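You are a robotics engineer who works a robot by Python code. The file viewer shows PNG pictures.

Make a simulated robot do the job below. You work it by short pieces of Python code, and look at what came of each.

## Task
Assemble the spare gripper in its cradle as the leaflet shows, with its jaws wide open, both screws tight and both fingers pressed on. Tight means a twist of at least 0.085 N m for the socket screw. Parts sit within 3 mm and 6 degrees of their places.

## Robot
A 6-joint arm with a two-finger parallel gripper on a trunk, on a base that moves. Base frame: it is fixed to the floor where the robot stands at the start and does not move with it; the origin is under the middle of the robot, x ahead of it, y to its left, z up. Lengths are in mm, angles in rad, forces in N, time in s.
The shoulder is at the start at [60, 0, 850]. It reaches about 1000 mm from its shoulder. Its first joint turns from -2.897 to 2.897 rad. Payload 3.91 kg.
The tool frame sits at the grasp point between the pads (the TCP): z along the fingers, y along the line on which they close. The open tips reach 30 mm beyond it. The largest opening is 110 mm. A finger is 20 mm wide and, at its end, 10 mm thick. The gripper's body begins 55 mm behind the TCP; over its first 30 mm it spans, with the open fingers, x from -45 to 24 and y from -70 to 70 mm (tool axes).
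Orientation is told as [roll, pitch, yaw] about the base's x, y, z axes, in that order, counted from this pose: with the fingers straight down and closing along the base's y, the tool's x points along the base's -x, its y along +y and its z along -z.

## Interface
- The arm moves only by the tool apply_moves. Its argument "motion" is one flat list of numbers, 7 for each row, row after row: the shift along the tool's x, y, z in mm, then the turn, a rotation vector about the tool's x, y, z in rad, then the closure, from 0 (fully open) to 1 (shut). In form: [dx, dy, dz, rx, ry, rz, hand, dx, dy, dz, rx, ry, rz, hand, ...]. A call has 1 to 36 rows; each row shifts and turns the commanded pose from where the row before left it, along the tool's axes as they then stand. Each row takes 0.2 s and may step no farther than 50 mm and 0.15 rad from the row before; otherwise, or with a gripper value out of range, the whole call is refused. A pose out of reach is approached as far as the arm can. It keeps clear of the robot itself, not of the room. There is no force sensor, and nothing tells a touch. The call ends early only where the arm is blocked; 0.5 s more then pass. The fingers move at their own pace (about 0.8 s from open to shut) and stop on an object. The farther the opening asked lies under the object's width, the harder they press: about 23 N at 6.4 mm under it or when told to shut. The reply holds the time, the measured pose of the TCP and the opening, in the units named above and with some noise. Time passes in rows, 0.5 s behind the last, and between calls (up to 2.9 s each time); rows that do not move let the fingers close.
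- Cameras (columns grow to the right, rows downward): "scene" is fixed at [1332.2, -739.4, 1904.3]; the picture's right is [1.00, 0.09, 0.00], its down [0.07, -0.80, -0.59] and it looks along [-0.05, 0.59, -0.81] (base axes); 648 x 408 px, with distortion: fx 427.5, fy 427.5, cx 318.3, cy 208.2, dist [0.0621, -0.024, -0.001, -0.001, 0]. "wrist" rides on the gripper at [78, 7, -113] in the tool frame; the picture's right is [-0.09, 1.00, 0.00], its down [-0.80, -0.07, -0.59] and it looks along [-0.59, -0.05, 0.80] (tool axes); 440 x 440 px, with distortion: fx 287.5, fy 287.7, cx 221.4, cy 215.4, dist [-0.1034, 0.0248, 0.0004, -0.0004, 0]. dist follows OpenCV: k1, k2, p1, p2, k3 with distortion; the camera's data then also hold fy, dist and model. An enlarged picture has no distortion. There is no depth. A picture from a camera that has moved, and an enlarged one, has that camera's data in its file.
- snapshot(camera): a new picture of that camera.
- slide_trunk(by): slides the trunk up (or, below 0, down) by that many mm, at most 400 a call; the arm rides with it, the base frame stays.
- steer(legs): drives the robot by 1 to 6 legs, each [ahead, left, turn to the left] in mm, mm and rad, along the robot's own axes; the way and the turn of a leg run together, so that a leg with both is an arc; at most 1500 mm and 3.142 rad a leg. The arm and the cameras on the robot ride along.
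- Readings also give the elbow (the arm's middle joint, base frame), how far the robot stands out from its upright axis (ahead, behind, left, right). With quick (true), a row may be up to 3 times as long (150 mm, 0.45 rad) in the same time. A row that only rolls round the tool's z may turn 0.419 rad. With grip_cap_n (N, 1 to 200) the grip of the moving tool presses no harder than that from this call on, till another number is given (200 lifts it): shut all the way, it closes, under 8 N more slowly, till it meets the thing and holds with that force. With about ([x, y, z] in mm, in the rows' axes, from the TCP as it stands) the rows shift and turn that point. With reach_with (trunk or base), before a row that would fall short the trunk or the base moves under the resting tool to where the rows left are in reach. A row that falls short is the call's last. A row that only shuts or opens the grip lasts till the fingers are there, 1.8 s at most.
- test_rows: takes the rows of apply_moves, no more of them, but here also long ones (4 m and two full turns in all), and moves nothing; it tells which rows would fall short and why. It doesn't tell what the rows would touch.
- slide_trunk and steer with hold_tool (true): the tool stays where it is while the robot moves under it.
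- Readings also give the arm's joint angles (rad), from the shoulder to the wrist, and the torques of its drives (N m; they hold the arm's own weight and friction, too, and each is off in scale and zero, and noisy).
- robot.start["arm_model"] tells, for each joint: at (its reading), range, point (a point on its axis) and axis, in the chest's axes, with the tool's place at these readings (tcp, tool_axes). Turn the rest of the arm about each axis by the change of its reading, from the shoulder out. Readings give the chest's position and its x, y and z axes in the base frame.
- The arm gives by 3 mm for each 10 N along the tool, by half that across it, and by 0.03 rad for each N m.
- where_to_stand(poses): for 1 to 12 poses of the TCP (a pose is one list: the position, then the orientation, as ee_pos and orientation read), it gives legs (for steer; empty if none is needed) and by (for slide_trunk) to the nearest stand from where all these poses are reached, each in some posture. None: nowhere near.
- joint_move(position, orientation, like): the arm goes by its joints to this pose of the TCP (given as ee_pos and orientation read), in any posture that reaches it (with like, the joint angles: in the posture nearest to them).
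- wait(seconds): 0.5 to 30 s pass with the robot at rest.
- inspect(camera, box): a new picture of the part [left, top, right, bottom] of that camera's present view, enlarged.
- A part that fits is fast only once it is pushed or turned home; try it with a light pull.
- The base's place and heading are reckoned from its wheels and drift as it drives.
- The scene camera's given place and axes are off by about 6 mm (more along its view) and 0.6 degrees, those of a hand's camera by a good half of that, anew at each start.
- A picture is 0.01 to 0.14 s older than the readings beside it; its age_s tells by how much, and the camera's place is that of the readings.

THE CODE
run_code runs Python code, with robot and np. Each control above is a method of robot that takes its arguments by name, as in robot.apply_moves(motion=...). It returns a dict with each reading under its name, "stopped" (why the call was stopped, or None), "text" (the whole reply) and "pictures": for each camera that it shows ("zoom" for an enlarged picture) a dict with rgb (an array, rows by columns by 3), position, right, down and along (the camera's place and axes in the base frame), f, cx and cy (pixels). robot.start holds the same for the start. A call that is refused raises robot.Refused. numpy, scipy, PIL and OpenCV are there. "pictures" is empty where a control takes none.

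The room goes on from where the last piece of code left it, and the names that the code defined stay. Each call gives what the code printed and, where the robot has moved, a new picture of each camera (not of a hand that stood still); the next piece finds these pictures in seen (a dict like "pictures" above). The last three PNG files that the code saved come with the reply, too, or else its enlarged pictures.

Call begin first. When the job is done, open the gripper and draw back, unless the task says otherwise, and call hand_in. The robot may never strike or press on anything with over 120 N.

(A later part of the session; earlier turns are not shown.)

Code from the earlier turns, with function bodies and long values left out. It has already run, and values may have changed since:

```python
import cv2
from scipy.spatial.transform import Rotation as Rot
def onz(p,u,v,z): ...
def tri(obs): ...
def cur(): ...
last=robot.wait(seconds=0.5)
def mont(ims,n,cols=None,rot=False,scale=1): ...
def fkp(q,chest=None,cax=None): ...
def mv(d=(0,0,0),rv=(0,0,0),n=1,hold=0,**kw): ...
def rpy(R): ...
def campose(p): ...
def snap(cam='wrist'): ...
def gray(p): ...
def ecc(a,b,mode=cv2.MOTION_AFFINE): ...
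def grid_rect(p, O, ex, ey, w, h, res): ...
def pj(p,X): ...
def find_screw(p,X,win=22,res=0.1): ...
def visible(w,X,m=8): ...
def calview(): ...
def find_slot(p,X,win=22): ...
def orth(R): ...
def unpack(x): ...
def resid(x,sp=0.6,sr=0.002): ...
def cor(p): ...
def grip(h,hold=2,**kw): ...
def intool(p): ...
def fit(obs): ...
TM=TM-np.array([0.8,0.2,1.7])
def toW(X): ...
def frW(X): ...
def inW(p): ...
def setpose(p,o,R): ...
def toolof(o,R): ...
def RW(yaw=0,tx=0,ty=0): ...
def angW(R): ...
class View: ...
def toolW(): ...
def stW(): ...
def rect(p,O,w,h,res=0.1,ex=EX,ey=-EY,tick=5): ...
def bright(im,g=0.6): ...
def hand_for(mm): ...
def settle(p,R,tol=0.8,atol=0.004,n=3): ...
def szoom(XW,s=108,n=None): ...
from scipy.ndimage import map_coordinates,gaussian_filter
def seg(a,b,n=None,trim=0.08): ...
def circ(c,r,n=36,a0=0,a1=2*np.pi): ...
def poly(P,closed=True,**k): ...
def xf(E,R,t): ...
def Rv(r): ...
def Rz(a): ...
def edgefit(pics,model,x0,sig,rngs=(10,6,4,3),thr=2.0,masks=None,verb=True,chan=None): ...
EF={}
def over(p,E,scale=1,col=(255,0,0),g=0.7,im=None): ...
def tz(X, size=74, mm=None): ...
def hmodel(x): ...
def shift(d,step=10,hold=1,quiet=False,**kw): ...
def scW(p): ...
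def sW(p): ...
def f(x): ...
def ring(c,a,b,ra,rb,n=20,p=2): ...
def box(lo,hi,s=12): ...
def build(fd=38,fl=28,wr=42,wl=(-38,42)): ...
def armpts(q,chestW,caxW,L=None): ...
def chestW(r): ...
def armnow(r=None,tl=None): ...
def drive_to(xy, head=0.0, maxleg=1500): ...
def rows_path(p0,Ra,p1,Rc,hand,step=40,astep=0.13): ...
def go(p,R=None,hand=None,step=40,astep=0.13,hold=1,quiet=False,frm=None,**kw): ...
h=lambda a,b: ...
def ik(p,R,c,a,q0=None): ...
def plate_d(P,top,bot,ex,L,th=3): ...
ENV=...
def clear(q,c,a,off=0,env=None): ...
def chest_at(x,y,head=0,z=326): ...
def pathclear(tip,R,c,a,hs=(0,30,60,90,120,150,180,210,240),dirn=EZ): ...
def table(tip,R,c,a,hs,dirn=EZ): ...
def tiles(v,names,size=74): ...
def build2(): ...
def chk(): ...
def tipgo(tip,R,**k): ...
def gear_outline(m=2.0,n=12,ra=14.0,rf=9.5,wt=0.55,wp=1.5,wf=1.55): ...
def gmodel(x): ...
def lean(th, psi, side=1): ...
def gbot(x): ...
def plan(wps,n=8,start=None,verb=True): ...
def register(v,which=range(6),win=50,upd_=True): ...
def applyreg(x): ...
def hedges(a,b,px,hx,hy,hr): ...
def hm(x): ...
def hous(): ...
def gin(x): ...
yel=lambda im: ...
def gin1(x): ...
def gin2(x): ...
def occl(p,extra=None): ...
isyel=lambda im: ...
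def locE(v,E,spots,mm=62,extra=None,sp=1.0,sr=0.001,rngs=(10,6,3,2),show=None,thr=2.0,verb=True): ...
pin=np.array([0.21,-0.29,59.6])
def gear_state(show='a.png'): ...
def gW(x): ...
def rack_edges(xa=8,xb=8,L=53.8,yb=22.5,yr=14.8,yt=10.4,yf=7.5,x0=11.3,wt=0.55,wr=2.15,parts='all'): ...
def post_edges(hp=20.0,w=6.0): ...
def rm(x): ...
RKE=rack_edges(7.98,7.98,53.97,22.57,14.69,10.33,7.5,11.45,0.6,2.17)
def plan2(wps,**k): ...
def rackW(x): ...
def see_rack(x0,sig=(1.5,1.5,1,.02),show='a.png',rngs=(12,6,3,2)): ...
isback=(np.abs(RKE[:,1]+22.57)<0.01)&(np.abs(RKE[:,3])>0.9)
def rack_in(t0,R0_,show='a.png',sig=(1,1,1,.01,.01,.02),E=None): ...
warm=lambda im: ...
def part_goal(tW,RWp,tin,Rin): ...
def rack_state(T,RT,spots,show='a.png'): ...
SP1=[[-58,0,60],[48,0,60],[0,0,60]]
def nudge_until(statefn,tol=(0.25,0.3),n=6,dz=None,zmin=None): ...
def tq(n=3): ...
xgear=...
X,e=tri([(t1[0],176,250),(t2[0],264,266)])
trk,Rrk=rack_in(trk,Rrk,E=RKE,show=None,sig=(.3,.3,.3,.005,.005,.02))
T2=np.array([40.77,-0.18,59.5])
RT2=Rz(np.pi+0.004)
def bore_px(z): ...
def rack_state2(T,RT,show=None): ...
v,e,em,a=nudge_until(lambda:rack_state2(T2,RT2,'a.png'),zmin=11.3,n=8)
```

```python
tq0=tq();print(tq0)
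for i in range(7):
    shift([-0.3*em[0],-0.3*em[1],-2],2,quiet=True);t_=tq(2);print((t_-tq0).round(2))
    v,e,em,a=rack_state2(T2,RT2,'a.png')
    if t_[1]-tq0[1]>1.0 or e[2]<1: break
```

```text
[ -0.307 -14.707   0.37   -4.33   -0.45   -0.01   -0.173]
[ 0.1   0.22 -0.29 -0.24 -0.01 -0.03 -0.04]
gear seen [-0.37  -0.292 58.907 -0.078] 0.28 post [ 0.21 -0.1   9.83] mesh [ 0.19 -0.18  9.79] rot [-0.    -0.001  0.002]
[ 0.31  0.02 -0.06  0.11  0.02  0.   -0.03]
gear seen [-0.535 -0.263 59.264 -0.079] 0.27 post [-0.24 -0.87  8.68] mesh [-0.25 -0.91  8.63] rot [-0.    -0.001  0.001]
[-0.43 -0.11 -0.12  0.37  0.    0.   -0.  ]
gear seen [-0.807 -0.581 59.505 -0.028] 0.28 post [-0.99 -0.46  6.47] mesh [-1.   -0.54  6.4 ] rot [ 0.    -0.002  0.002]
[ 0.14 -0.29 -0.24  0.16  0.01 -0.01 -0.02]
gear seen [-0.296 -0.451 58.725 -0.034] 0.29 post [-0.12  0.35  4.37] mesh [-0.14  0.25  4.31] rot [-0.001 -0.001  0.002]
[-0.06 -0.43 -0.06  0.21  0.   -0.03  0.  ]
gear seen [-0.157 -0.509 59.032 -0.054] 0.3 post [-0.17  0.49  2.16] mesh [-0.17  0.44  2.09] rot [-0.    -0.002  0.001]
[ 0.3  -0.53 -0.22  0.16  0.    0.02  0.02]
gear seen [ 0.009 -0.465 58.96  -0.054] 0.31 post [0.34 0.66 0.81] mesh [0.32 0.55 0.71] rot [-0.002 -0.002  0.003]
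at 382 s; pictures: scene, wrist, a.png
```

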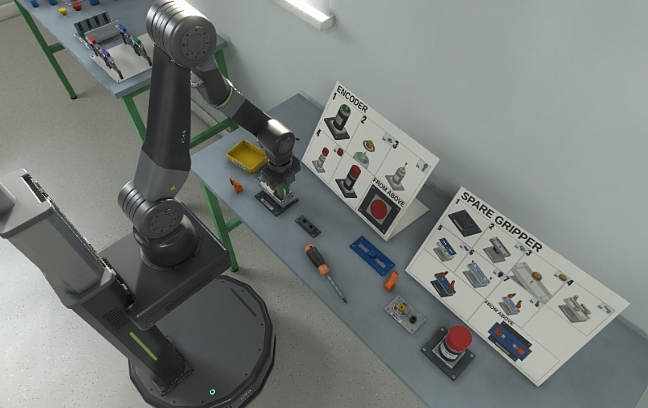

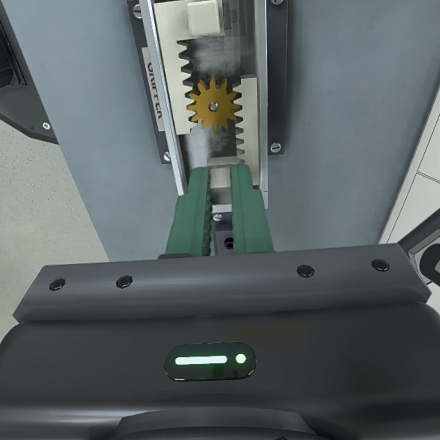

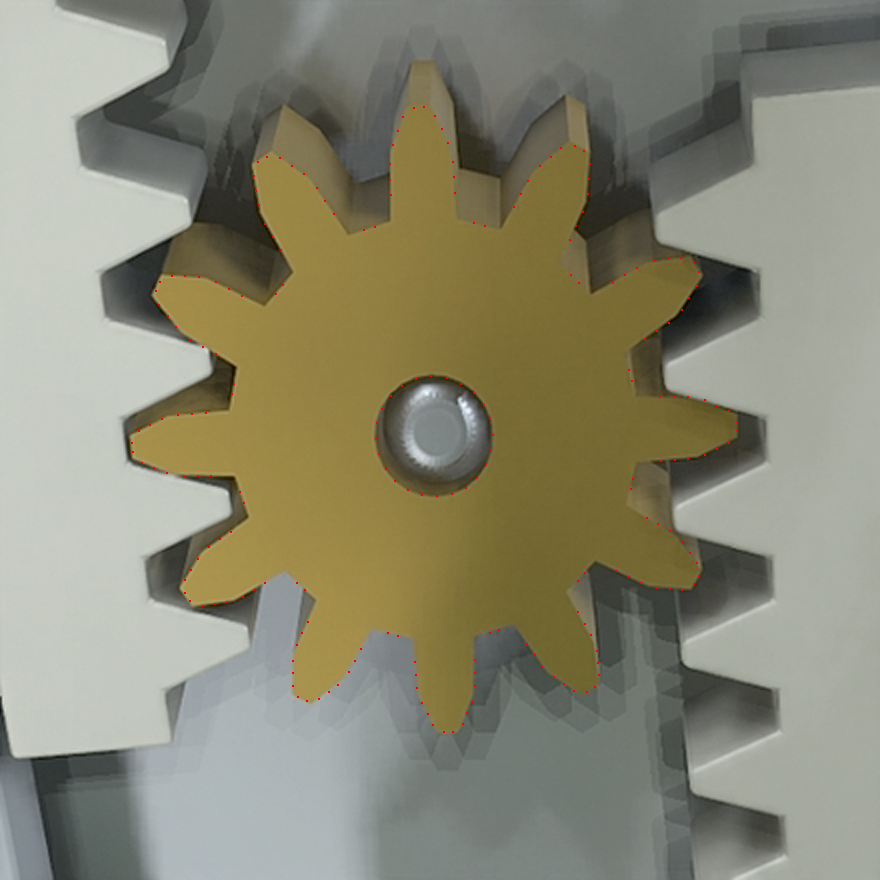

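```python
def rack2_pos():
    v=View().loc([0,2],sp=1.0,verb=False);p,R=v.tool();return p+R@trk
print(rack2_pos())
for dx in (2.0,1.8,1.4):
    shift([dx,-0.1,0],1,quiet=True);t_=tq(2);print((t_-tq0).round(2),rack2_pos())
shift([0,0,-1.0],1,quiet=True);print((tq(2)-tq0).round(2),rack2_pos())
grip(hand_for(20),4);shift([0,0,45],10)
def survey_racks(x1,x2):
    go((0,30,140),RW(0,-0.3),hand=hand_for(100));v=View();locE(v,hous(),[[-48,0,60],[48,0,60],[0,-15,60]],extra=warm)
    z=v.zoom(pin);x0=xgear.copy();x0[:3]=onz(z,*bore_px(z),xgear[2])
    out=[]
    ims=[]
    for x0 in (x1,x2):
        z2=v.zoom(np.array(x0[:3])+Rz(x0[3])@[22,-5,3],mm=80);x=edgefit([z2],lambda x:xf(RKE[~isback],Rz(x[3]),x[:3]),x0,[1,1,1,.02],rngs=(10,6,4,3,2));out.append(x);ims.append(over(z2,rackW(x),1.5))
    mont(ims[::-1],'a.png');return out
xr1,xr2=survey_racks([-45.5,0,59.6,0.004],[46.2,0,59.6,np.pi+0.004])
```

```text
[40.99   0.161 60.117]
[ 0.01 -0.23 -0.1   0.33 -0.01 -0.07  0.  ] [42.285  0.085 59.522]
[-0.03 -0.38  0.    0.16 -0.06 -0.04  0.03] [43.563  0.061 60.317]
[-0.   -0.17 -0.05  0.13 -0.02 -0.04 -0.02] [45.335  0.074 60.215]
[ 0.12  0.09 -0.22  0.59  0.01  0.05  0.  ] [45.847 -0.283 58.92 ]
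t 390.1 W [ 43.84  -0.91 139.61] yaw,tilt [-1.568  0.009 -0.003] open 19.9 q [0.042, 0.483, 0.0, 1.957, -0.003, 0.693, 1.534]
    ee [ 44.5   0.3 143.5] tq [-0.46, -13.34, 0.25, -5.4, -0.57, 0.05, -0.16]
t 393.2 W [  0.52  30.67 139.98] yaw,tilt [-0.005 -0.304  0.007] open 99.6 q [-0.059, 0.637, 0.0, 1.702, 0.03, 1.107, 0.051]
locE shift [1.7  0.48 0.48] [-0.9 -0.8 -0.5] rms 0.41 n 385 sd [0.21 0.2  0.04]
fit [-43.859   0.208  59.604  -0.013] sd [0.047 0.086 0.227 0.003] n [111] rms 0.17
fit [45.878 -0.471 59.675  3.143] sd [0.052 0.093 0.227 0.003] n [111] rms 0.13
at 393 s; pictures: scene, wrist, a.png
```

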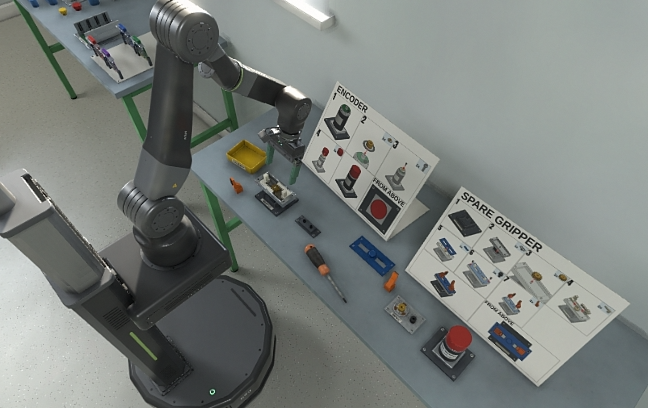

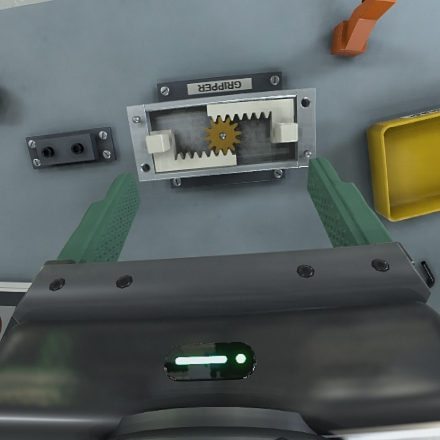

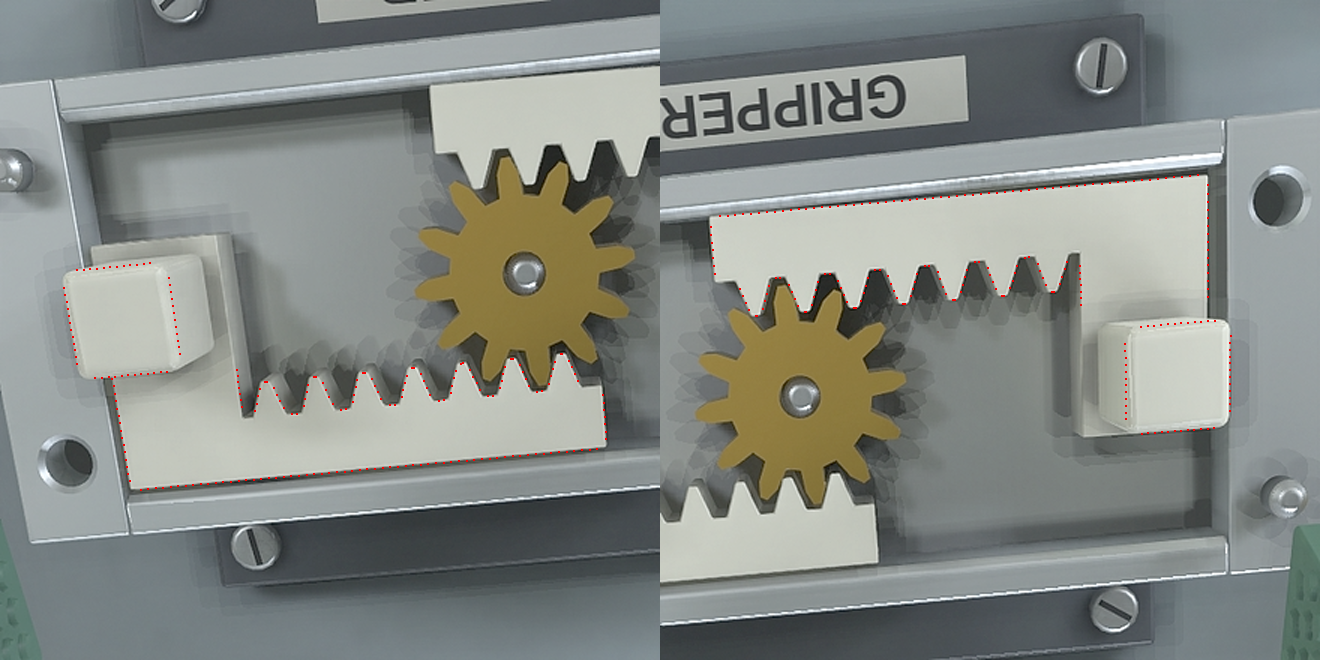

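```python
go((330,50,150),RW(0),hand=0);v=View();cc=onz(v.pic(),220,100,5);print(cc)
ENV['L1']=(np.array([353,284,264.]),np.array([343,128,0.]),[-1,0.068,0],420);ENV['L2']=(np.array([448,250,264.]),np.array([445,97,0.]),[1,-0.01,0],425)
mont([v.w],'a.png',scale=2);chk()
```

```text
t 396.0 W [330.48  47.24 152.59] yaw,tilt [-0.     0.003  0.001] open 109.3 q [0.625, 0.757, 0.0, 1.388, 0.003, 0.995, -0.623]
[330.112  31.725   5.   ]
   clear [('fing-L1', 120), ('fing-L2', 123), ('body-L2', 137), ('body-L1', 137), ('wrist-L1', 163)] tq [-0.52, -21.71, 0.41, -6.84, -0.8, 0.01, -0.15]
at 396 s; pictures: scene, wrist, a.png
```

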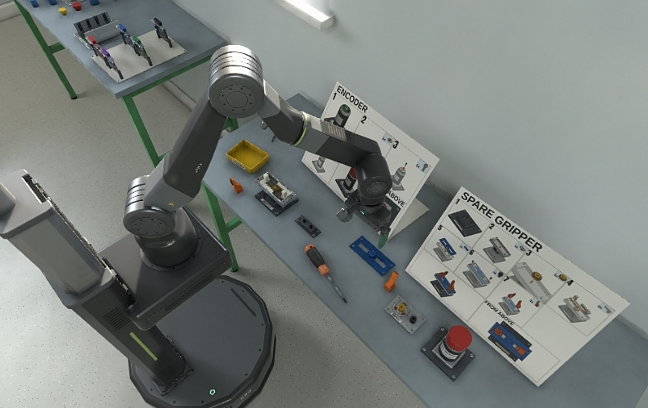

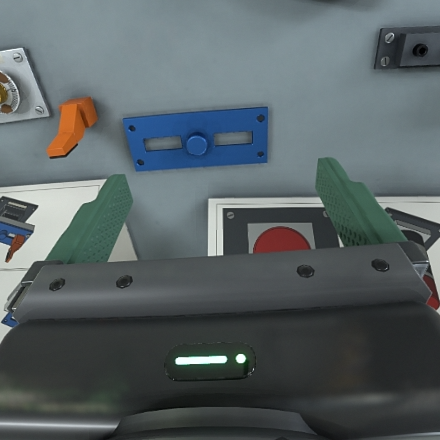

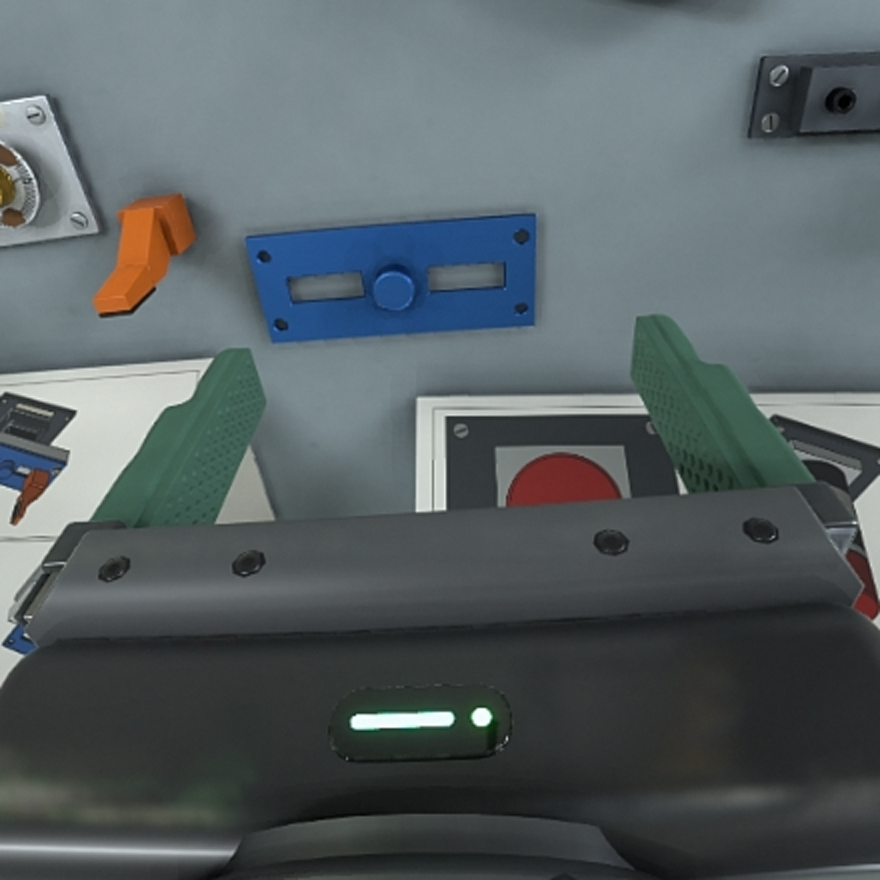

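```python
cc=onz(v.pic(),198,139,4);print(cc);VCv=[]
for pos,yaw,t in [(cc+[0,0,95],0,(-0.15,0)),(cc+[0,-15,100],-1.4,(0,0)),(cc+[0,-15,100],1.4,(0,0))]:
    go(pos,RW(yaw,*t),hand=hand_for(100));chk();v=View();v.t=[v.zoom(cc+[x,0,0],mm=66) for x in (-42,0,42)];VCv.append(v)
mont([bright(rect(v.t[k],cc+[x,0,0],66,66,0.15),0.75) for v in VCv for k,x in enumerate([-42,0,42])],'a.png',3)
```

```text
[354.714  66.861   4.   ]
t 397.0 W [353.54  67.86  98.2 ] yaw,tilt [ 0.001 -0.157 -0.001] open 99.1 q [0.604, 0.939, 0.0, 1.236, -0.103, 1.094, -0.548]
   clear [('fing-L2', 77), ('body-L2', 78), ('fing-L1', 78), ('body-L1', 79), ('wrist-L1', 99)] tq [-0.86, -25.05, 0.46, -6.98, -0.85, 0.12, -0.15]
t 399.6 W [355.1   54.33 104.24] yaw,tilt [-1.396  0.004 -0.   ] open 99.1 q [0.656, 0.869, 0.0, 1.339, 0.002, 0.929, 0.745]
   clear [('fing-L1', 68), ('body-L1', 92), ('fing-L2', 96), ('body-L2', 99), ('wrist-L2', 129)] tq [-0.48, -22.95, 0.37, -6.95, -0.59, 0.07, -0.24]
t 404.4 W [356.72  51.51 103.99] yaw,tilt [ 1.395 -0.     0.002] open 99.1 q [0.656, 0.867, 0.0, 1.342, 0.002, 0.932, -2.049]
   clear [('fing-L1', 69), ('fing-L2', 86), ('body-L2', 91), ('body-L1', 92), ('wrist-L2', 130)] tq [0.0, -22.77, 0.24, -7.12, -0.68, -0.07, -0.14]
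at 404 s; pictures: scene, wrist, a.png
```

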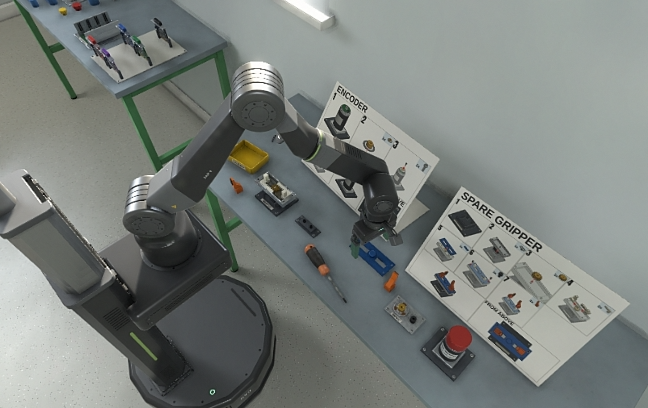

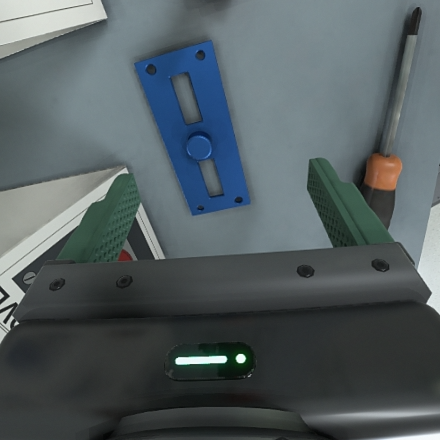

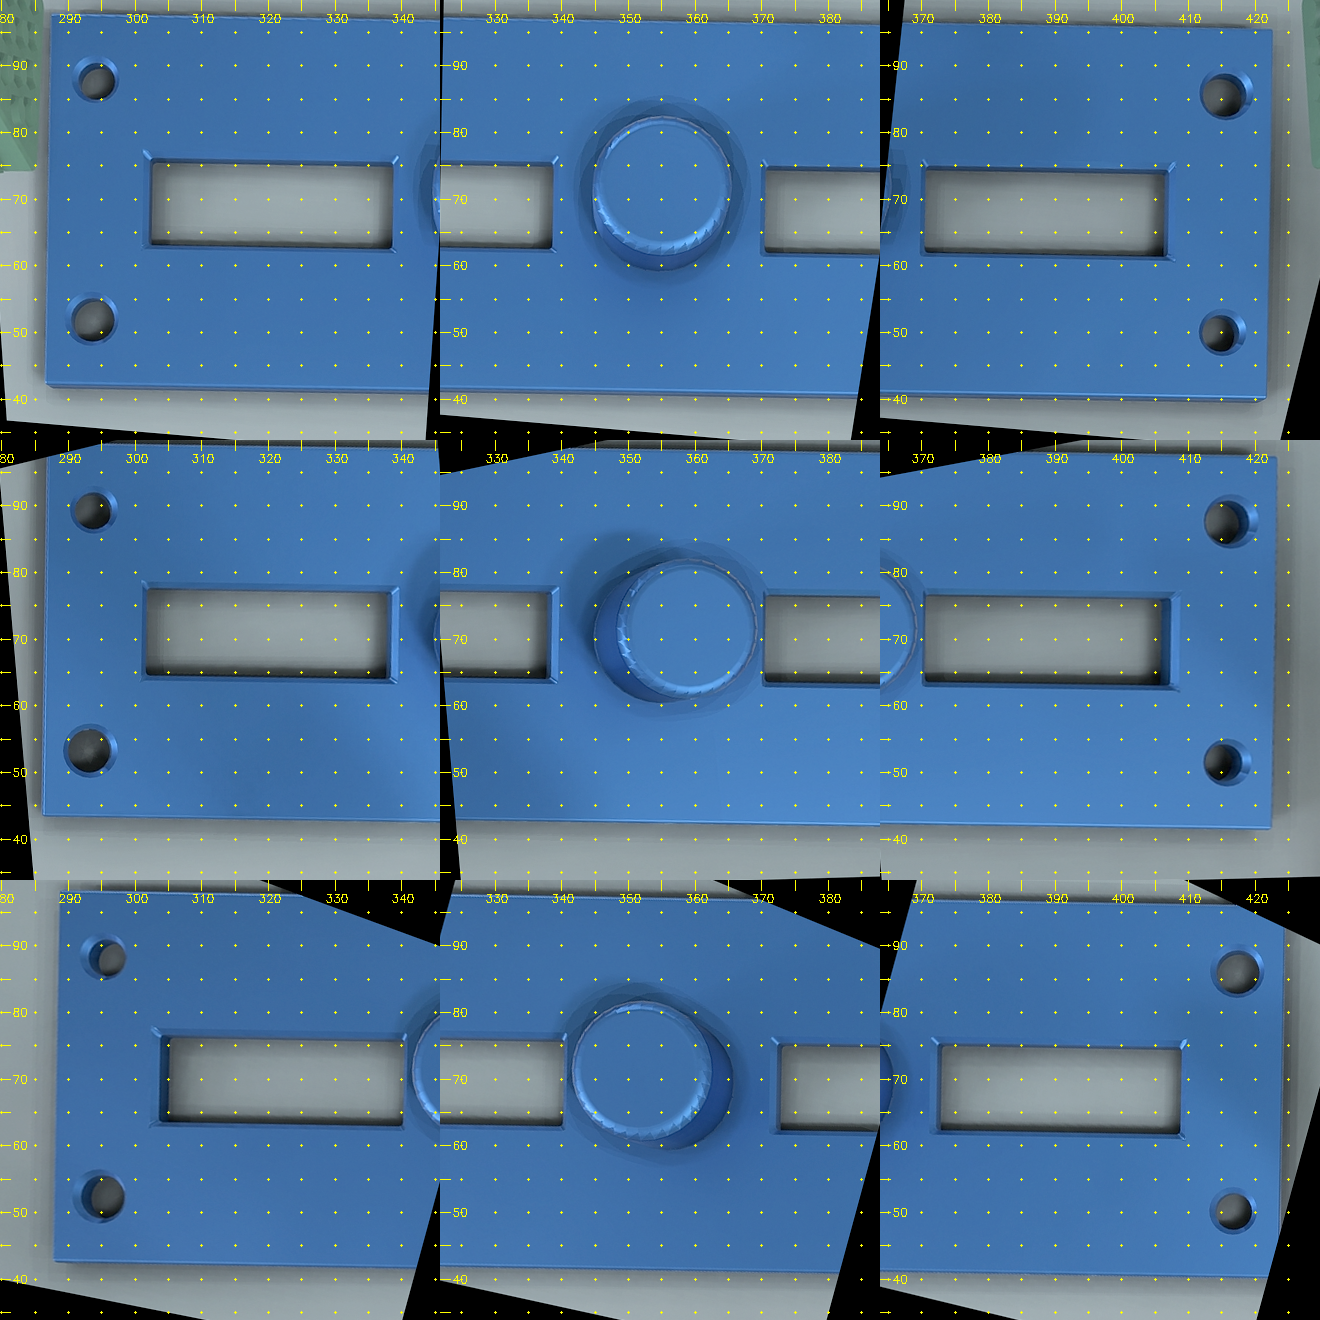

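```python
go(cc+[-30,-20,160],RW(0),hand=hand_for(24));go((-45.5,-0.3,150),RW(0),step=45);go((-45.5,-0.3,120),RW(0),step=10)
def tool_on_housing(spots=SP1,show=None):
    v=View();locE(v,hous(),spots,extra=warm,show=show);p,R=v.tool();print('tip',(p+30*R[:,2]).round(2),angW(R).round(4));return v,p+30*R[:,2],R
v,tp,R=tool_on_housing();shift([-45.5-tp[0],-0.3-tp[1],-12],5,quiet=True)
v,tp,R=tool_on_housing();shift([(-45.5-tp[0])*.8,(-0.3-tp[1])*.8,66-tp[2]],5,quiet=True)
v,tp,R=tool_on_housing(show='a.png')
```

```text
t 407.2 W [322.59  47.53 163.08] yaw,tilt [ 0.003  0.005 -0.003] open 23.2 q [0.613, 0.73, 0.0, 1.401, 0.0, 1.005, -0.611]
t 409.6 W [-46.79  -0.33 149.87] yaw,tilt [-0.005 -0.003 -0.005] open 23.2 q [-0.22, 0.447, 0.0, 1.965, -0.005, 0.733, 0.234]
t 411.4 W [-43.69   0.7  119.99] yaw,tilt [0.003 0.003 0.004] open 23.2 q [-0.208, 0.524, 0.0, 1.986, 0.003, 0.627, 0.206]
locE shift [ 1.35 -0.15 -0.02] [-1.7 -1.3 -0.1] rms 0.36 n 379 sd [0.16 0.11 0.11]
tip [-42.25   0.39  89.84] [0.003 0.001 0.002]
locE shift [-0.73  0.29  0.77] [ 0.4 -0.4 -0.4] rms 0.37 n 290 sd [0.18 0.12 0.16]
tip [-48.99  -1.23  78.3 ] [0.002 0.001 0.002]
locE shift [-0.17  0.68 -0.2 ] [-0.1 -0.3 -1.2] rms 0.35 n 287 sd [0.17 0.1  0.15]
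tip [-45.17  -0.58  66.53] [0.003 0.004 0.003]
at 413 s; pictures: scene, wrist, a.png
```

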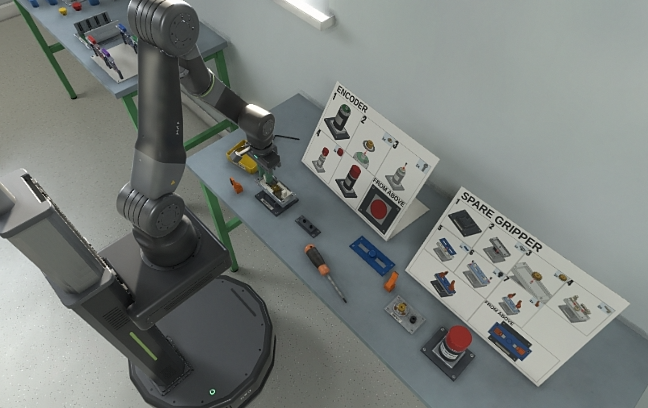

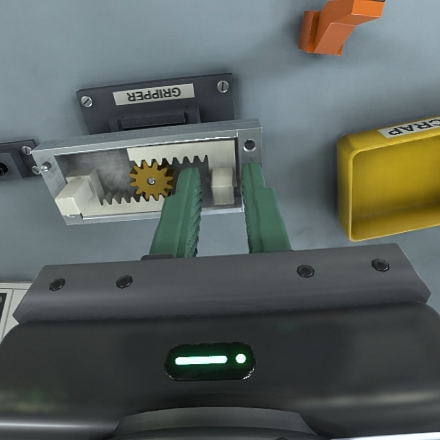

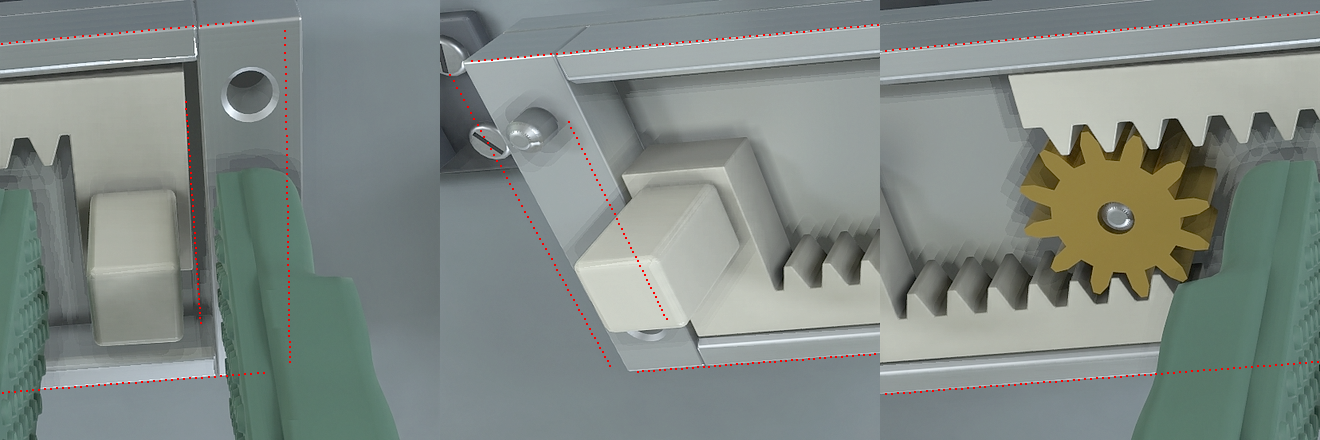

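```python
def coarse(ps,ms,E,rng=(4,4,0),step=0.35,chan=None,blur=2.0):
    G=[]
    for p,m in zip(ps,ms):
        im=gaussian_filter((chan(p['rgb']) if chan else np.sqrt(np.asarray(p['rgb'],float))*16),(1,1,0))
        gx=np.gradient(im,axis=1);gy=np.gradient(im,axis=0)
        a=pj(p,E[:,:3]);t=pj(p,E[:,:3]+0.1*E[:,3:])-a;t/=np.linalg.norm(t,axis=1)[:,None]
        J=np.stack([pj(p,E[:,:3]+e)-a for e in np.eye(3)],-1)
        T=[gaussian_filter((u*w_).mean(-1)*(m if m is not None else 1),blur) for u,w_ in ((gx,gx),(gx,gy),(gy,gy))]
        ok=(a[:,0]>-30)&(a[:,0]<im.shape[1]+30)&(a[:,1]>-30)&(a[:,1]<im.shape[0]+30)
        G.append((T,a[ok],t[ok],J[ok]))
    ax=[np.arange(-r,r+1e-6,step) if r>0 else np.zeros(1) for r in rng];D=np.array(np.meshgrid(*ax)).reshape(3,-1).T;sc_=np.zeros(len(D))
    for T,a,t,J in G:
        if len(a)==0: continue
        q=a[None]+np.einsum('nij,dj->dni',J,D);nx,ny=-t[:,1],t[:,0]
        s=[map_coordinates(x,[q[...,1],q[...,0]],order=1) for x in T]
        sc_+=np.minimum(np.sqrt(np.maximum(s[0]*nx*nx+2*s[1]*nx*ny+s[2]*ny*ny,0)),5).sum(1)
    return D[np.argmax(sc_)]
def locE(v,E,spots,mm=62,extra=None,sp=1.0,sr=0.001,rngs=(5,3,2),show=None,thr=2.0,verb=True,crng=(4,3,0)):
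    ps=[v.zoom(s,mm=mm) for s in spots];ms=[occl(p,extra) for p in ps];o=v.o.copy()
    d0=coarse(ps,ms,E,crng)
    def m(x): return xf(xf(E,np.eye(3),-o),Rv(x[3:]),o+x[:3])
    x=edgefit(ps,m,np.r_[d0,0,0,0],[sp]*3+[sr]*3,rngs=rngs,masks=ms,verb=False,thr=thr)
    if show: mont([over(p,m(x)) for p in ps],show)
    Ri=Rv(x[3:]).T;v.o=o-Ri@x[:3];v.R=Ri@v.R;v.ps=ps
    if verb: print('locE coarse',-d0.round(2),'shift',-x[:3].round(2),(-1000*x[3:]).round(1),'rms',round(EF['rms'],2),'n',EF['n'],'sd',EF['sd'][:3].round(2))
    return v
v,tp,R=tool_on_housing(show='a.png');stW();print(toW(last['ee_pos']))
```

```text
locE coarse [ 1.9   0.55 -0.  ] shift [1.53 1.06 0.64] [-4.1 -1.8 -2.2] rms 0.43 n 362 sd [0.15 0.09 0.12]
tip [-43.16  -0.78  67.05] [ 0.002 -0.     0.002]
t 413.2 W [-45.03  -1.34  96.74] yaw,tilt [0.004 0.004 0.003] open 23.2 q [-0.211, 0.585, 0.0, 2.002, 0.005, 0.552, 0.208]
[-45.062   0.34   98.266]
at 413 s; pictures: a.png
```

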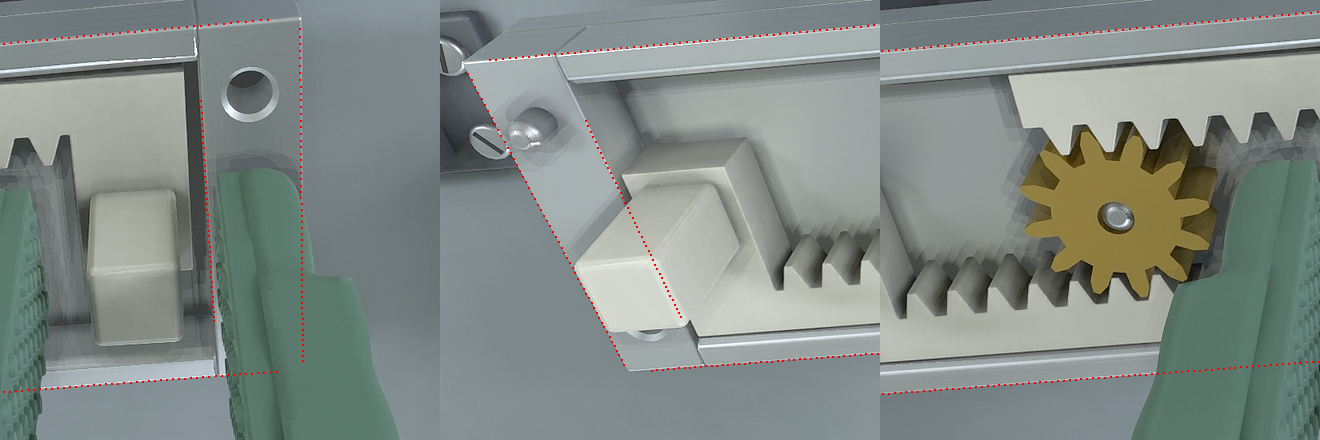

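```python
applyreg(np.array([1.4,0.4,0.3,0]))
shift([-2.4,0.3,0],2,quiet=True);v,tp,R=tool_on_housing()
if tp[0]>-45.1: shift([-45.6-tp[0],0,1.0],2,quiet=True);v,tp,R=tool_on_housing()
if -46.3<tp[0]<-44.8:
    grip(hand_for(11),4,grip_cap_n=6);print(last['opening'],last['joint torques'])
    grip(hand_for(22),4,grip_cap_n=200);shift([0,0,40],10)
    xr1,xr2=survey_racks([-45.5,0,59.6,0.0],xr2)
```

```text
locE coarse [-0.55 -0.15 -0.  ] shift [-0.8  -0.02  0.16] [-2.8 -1.3 -0.6] rms 0.37 n 382 sd [0.14 0.09 0.12]
tip [-45.85  -0.25  67.  ] [ 0.001 -0.     0.001]
22.9 [0.34, -13.92, 0.14, -4.21, -0.41, -0.07, -0.2]
t 419.5 W [-44.15   1.7  137.51] yaw,tilt [0.004 0.001 0.004] open 22.1 q [-0.213, 0.483, 0.0, 1.972, 0.009, 0.686, 0.209]
    ee [-45.4   2.4 138.1] tq [-0.49, -12.98, 0.18, -5.29, -0.57, -0.05, -0.12]
t 420.7 W [ -0.69  29.49 139.55] yaw,tilt [ 0.001 -0.303  0.001] open 99.9 q [-0.072, 0.635, 0.0, 1.707, 0.026, 1.1, 0.059]
locE coarse [-0.2  0.2 -0. ] shift [-0.38  0.69 -0.19] [-0.9 -0.8 -0.1] rms 0.39 n 361 sd [0.21 0.2  0.05]
fit [-45.703   0.149  59.615   0.004] sd [0.046 0.085 0.234 0.003] n [111] rms 0.22
fit [45.901 -0.441 59.564  3.143] sd [0.055 0.096 0.23  0.003] n [111] rms 0.16
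at 421 s; pictures: scene, wrist, a.png
```

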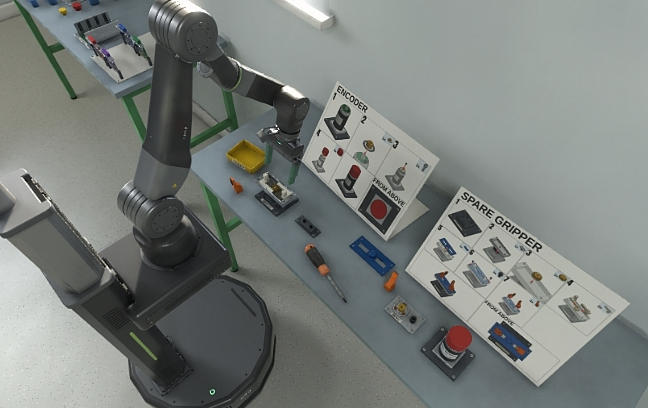

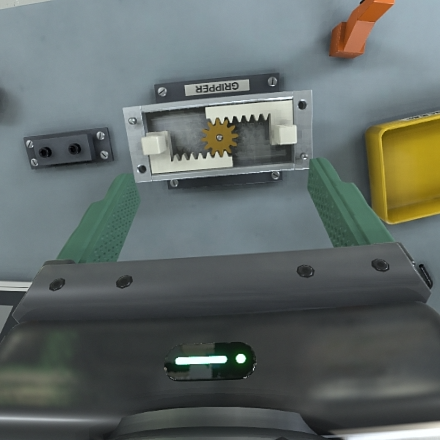

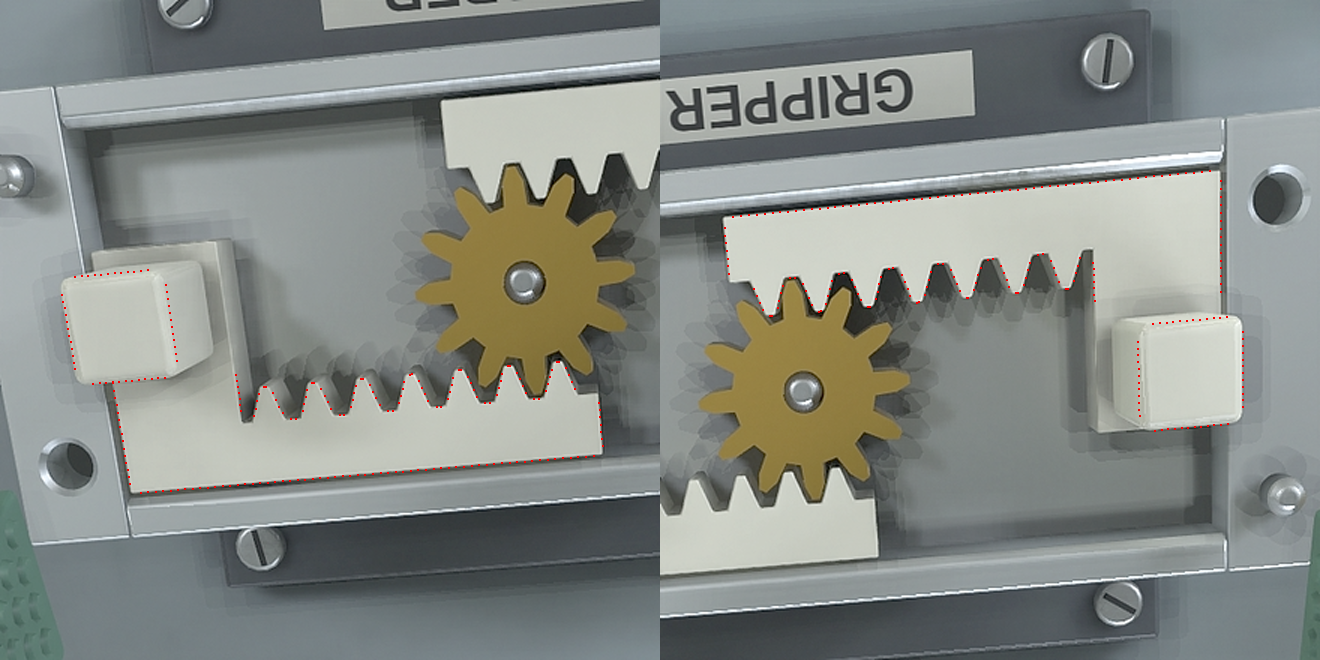

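```python
blu=lambda im:(np.asarray(im,float)[...,2]-np.asarray(im,float)[...,0])[...,None]
def sil_box(a,b,t,cam):
    # silhouette of a plate (top at z=0) seen from cam (plate frame)
    E=[]
    for (p,q,n) in [([-a,-b],[a,-b],[0,-1]),([a,-b],[a,b],[1,0]),([a,b],[-a,b],[0,1]),([-a,b],[-a,-b],[-1,0])]:
        z=-t if (np.array(cam[:2])-p)@n>0 else 0;E.append(seg(p+[z],q+[z],trim=0.05))
    return np.vstack(E)
def sil_slot(x0,x1,w,t,cam,ch=0.8):
    E=[]
    for (p,q,n) in [([x0,-w],[x1,-w],[0,1]),([x1,-w],[x1,w],[-1,0]),([x1,w],[x0,w],[0,-1]),([x0,w],[x0,-w],[1,0])]:
        z=-(t-ch) if (np.array(cam[:2])-p)@n>0 else -ch;E.append(seg(p+[z],q+[z],trim=0.12))
    return np.vstack(E)
def cover_E(cam,a=67.8,b=27.85,t=4,s0=15.5,s1=52.7,w=6.5): return np.vstack([sil_box(a,b,t,cam),sil_slot(s0,s1,w,t,cam),sil_slot(-s1,-s0,w,t,cam)])
pics=[t for vv in VCv for t in vv.t]
def cm(x):
    out=[]
    for k,vv in enumerate(VCv):
        E=xf(cover_E(vv.o-[355,69,4],*x[4:10]),Rz(x[3]),x[:3]+x[10+3*k:13+3*k]);out+=[E]*3
    return out
x0=np.r_[355.2,69.6,3.5,-0.017,67.8,27.85,4,15.5,52.7,6.5,[-0.4,-0.7,0],[-0.3,0.9,0],[0.8,-0.1,0]]
xc=edgefit(pics,cm,x0,np.r_[1,1,1,.02,.1,.1,1,.5,.5,.5,[.7]*9],rngs=(8,5,3,2),chan=blu)
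X,e=tri([(VCv[0].t[1],*pj(VCv[0].t[1],[355,72.2,4])[0]),(VCv[1].t[1],*pj(VCv[1].t[1],[358.6,71.4,4])[0]),(VCv[2].t[1],*pj(VCv[2].t[1],[351.9,71.3,4])[0])]);print('knob top',X,e)
mont([over(p,E) for p,E in zip(pics,cm(xc))][:6],'a.png',3)
```

```text
Traceback (most recent call last):
  File "code97", line 21, in <module>
    xc=edgefit(pics,cm,x0,np.r_[1,1,1,.02,.1,.1,1,.5,.5,.5,[.7]*9],rngs=(8,5,3,2),chan=blu)
  File "code37", line 41, in edgefit
    so=least_squares(f,x[free],x_scale=sig[free]);x[free]=so.x
  File "code37", line 39, in f
    r=((pj(pics[k],E[idx,:3])-q)*n).sum(1);c=max(rg/4,0.8);out.append(np.sign(r)*c*np.sqrt(np.log1p((r/c)**2)))
                   ~^^^^^^^^
IndexError: index 576 is out of bounds for axis 0 with size 576
at 421 s; pictures: none, as the robot has not moved
```

```python
def sil_box(a,b,t,cam):
    E=[]
    for (p,q,n,k) in [([-a,-b],[a,-b],[0,-1],120),([a,-b],[a,b],[1,0],50),([a,b],[-a,b],[0,1],120),([-a,b],[-a,-b],[-1,0],50)]:
        z=-t if (np.array(cam[:2])-p)@n>0 else 0;E.append(seg(p+[z],q+[z],k,trim=0.05))
    return np.vstack(E)
def sil_slot(x0,x1,w,t,cam,ch=0.8):
    E=[]
    for (p,q,n,k) in [([x0,-w],[x1,-w],[0,1],30),([x1,-w],[x1,w],[-1,0],12),([x1,w],[x0,w],[0,-1],30),([x0,w],[x0,-w],[1,0],12)]:
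        z=-(t-ch) if (np.array(cam[:2])-p)@n>0 else -ch;E.append(seg(p+[z],q+[z],k,trim=0.12))
    return np.vstack(E)
xc=edgefit(pics,cm,x0,np.r_[1,1,1,.02,.1,.1,1,.5,.5,.5,[.7]*9],rngs=(8,5,3,2),chan=blu)
X,e=tri([(VCv[0].t[1],*pj(VCv[0].t[1],[355,72.2,4])[0]),(VCv[1].t[1],*pj(VCv[1].t[1],[358.6,71.4,4])[0]),(VCv[2].t[1],*pj(VCv[2].t[1],[351.9,71.3,4])[0])]);print('knob top',X,e)
mont([over(p,E) for p,E in zip(pics,cm(xc))][:6],'a.png',3)
```

```text
fit [354.992  69.553   4.07   -0.016  67.844  27.811   1.325  16.021  52.707   6.534  -0.399  -0.346  -0.838  -0.7     0.739   0.994   1.093  -0.318   0.123] sd [0.375 0.378 0.444 0.    0.086 0.036 0.062 0.026 0.072 0.013 0.375 0.377 0.379 0.388 0.375 0.378 0.39  0.375 0.378] n [235, 206, 234, 235, 195, 214, 207, 197, 232] rms 0.35
knob top [355.011  69.981  12.158] [0.43, 0.58, 0.26]
at 421 s; pictures: a.png
```

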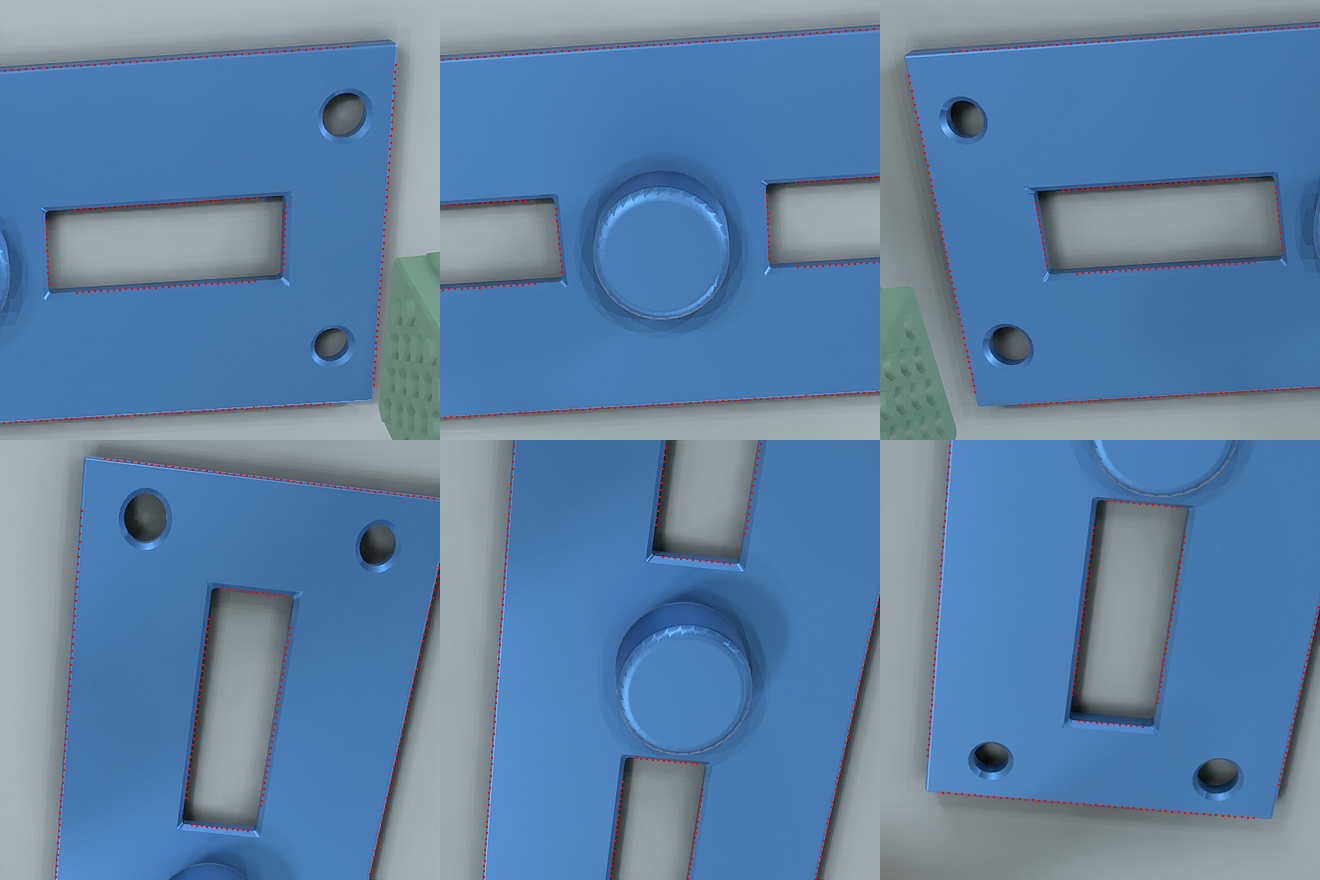

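```python
def blu(im):
    im=np.asarray(im,float);return (200*(im[...,2]-im[...,0])/(im[...,2]+im[...,0]+6))[...,None]
xc=edgefit(pics,cm,x0,np.r_[1,1,1,.02,.1,.1,1,.5,.5,.5,[.7]*9],rngs=(8,5,3,2),chan=blu)
CD=xc[4:10].copy();ct=xc[:3].copy()
Rc=RW(xc[3])
go(ct+[-20,-20,160],Rc,hand=hand_for(34),step=45);go(ct+[0,0,60],Rc,step=20)
def see_cover(x0,show='a.png'):
    v=View();ps=[v.zoom(x0[:3]+Rz(x0[3])@[s,0,0],mm=70) for s in (-40,40)];ms=[occl(p) for p in ps]
    E=cover_E(Rz(-x0[3])@(v.o-x0[:3]),*CD);m=lambda x:xf(E,Rz(x[3]),x[:3])
    x1=np.array(x0,float);x1[:3]+=coarse(ps,ms,m(x0),(4,4,0),chan=blu)
    x=edgefit(ps,m,x1,[1,1,1,.02],rngs=(6,3,2),masks=ms,chan=blu)
    if show: mont([over(p,m(x),1.5) for p in ps[::-1]],show)
    p,R=v.tool();return v,x,p,R
v,x,p,R=see_cover(np.r_[ct,xc[3]]);e=x[:3]+[0,0,1.3]-(p+30*R[:,2]);print(e,angW(R)-[x[3],0,0])
```

```text
fit [354.983  69.593   4.136  -0.017  67.787  27.956   3.504  16.067  52.647   6.451  -0.397  -0.485  -0.614  -0.656   0.783   1.002   1.043  -0.203  -0.076] sd [0.375 0.378 0.444 0.    0.086 0.036 0.065 0.026 0.072 0.013 0.375 0.377 0.379 0.388 0.375 0.378 0.39  0.375 0.378] n [235, 206, 234, 234, 194, 213, 205, 198, 230] rms 0.33
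t 423.5 W [332.5   50.48 164.2 ] yaw,tilt [-0.019  0.003  0.001] open 33.4 q [0.625, 0.74, 0.0, 1.37, 0.005, 1.028, -0.604]
t 425.2 W [356.69  69.07  63.3 ] yaw,tilt [-0.02   0.004  0.001] open 33.4 q [0.641, 0.953, 0.0, 1.311, 0.005, 0.874, -0.62]
fit [356.735  70.272   3.743  -0.017] sd [0.015 0.02  0.041 0.   ] n [198, 198] rms 0.36
[  0.085   1.078 -28.26 ] [-0.003  0.004  0.001]
at 425 s; pictures: scene, wrist, a.png
```

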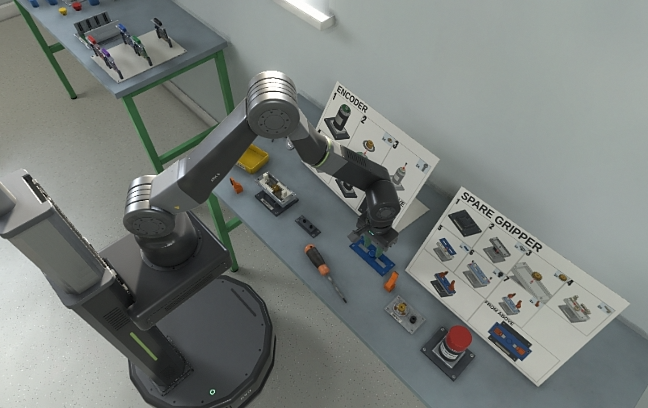

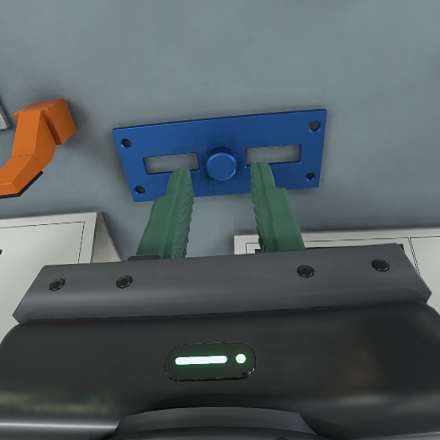

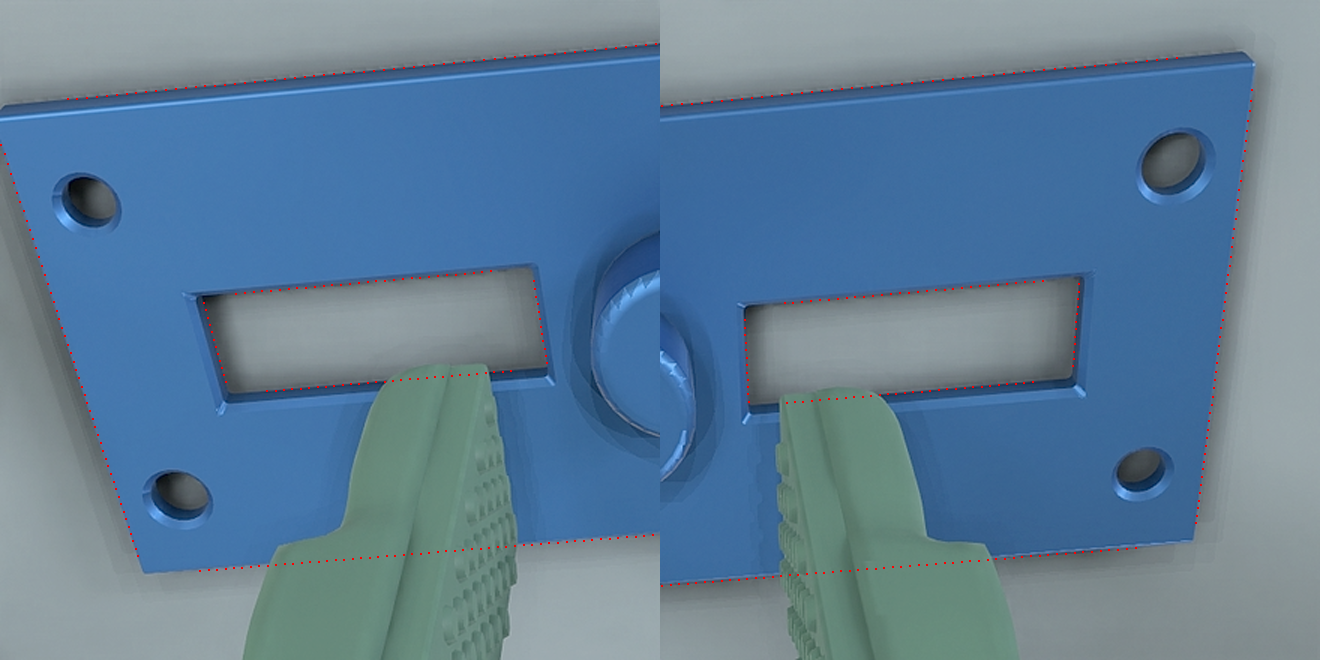

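```python
shift([e[0],e[1]*.7,-20],7,quiet=True);v,x,p,R=see_cover(x,None);e=x[:3]+[0,0,1.2]-(p+30*R[:,2]);print(e)
if np.abs(e[:2]).max()<3:
    shift(e*[.6,.6,1],4,quiet=True);v,x,p,R=see_cover(x,None);e=x[:3]+[0,0,1.2]-(p+30*R[:,2]);print(e,last['joint torques'])
    Rrel=R.T@Rz(x[3]);trel=R.T@(x[:3]-p);trel[1]=0
    grip(1,5);print(last['opening']);shift([0,0,20],7)
def cover_in(t0,R0_,show='a.png',sig=(1,1,1,.02,.02,.02)):
    ps=[tz(t0+R0_@[s,0,0],mm=70) for s in (-40,40)];ms=[occl(p) for p in ps];E=cover_E(R0_.T@(TM-t0),*CD)
    m=lambda x: xf(E,Rv(x[3:])@R0_,x[:3])
    x=edgefit(ps,m,np.r_[t0,0,0,0],sig,rngs=(8,5,3,2),masks=ms,chan=blu)
    if show: mont([over(p,m(x),1.5) for p in ps[::-1]],show)
    return x[:3],Rv(x[3:])@R0_
print(trel);tcv,Rcv=cover_in(trel,Rrel)
```

```text
fit [357.333  69.633   3.381  -0.015] sd [0.015 0.021 0.036 0.   ] n [190, 183] rms 0.42
[-0.155  1.908 -7.847]
fit [355.902  69.567   4.702  -0.017] sd [0.016 0.021 0.035 0.   ] n [183, 177] rms 0.46
[-0.912  1.233 -0.241] [-0.01, -25.48, 0.54, -6.1, -0.6, -0.13, -0.2]
18.9
t 429.8 W [356.01  69.39  55.99] yaw,tilt [-0.018 -0.004 -0.004] open 18.9 q [0.637, 0.965, 0.0, 1.312, -0.005, 0.864, -0.609]
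    ee [356.1  69.7  58.3] tq [-0.18, -24.0, 0.24, -7.06, -0.64, 0.07, -0.14]
[-1.211  0.    31.445]
fit [-1.118  0.038 31.524 -0.001  0.003  0.002] sd [0.022 0.046 0.038 0.002 0.001 0.001] n [199, 189] rms 0.27
at 430 s; pictures: scene, wrist, a.png
```

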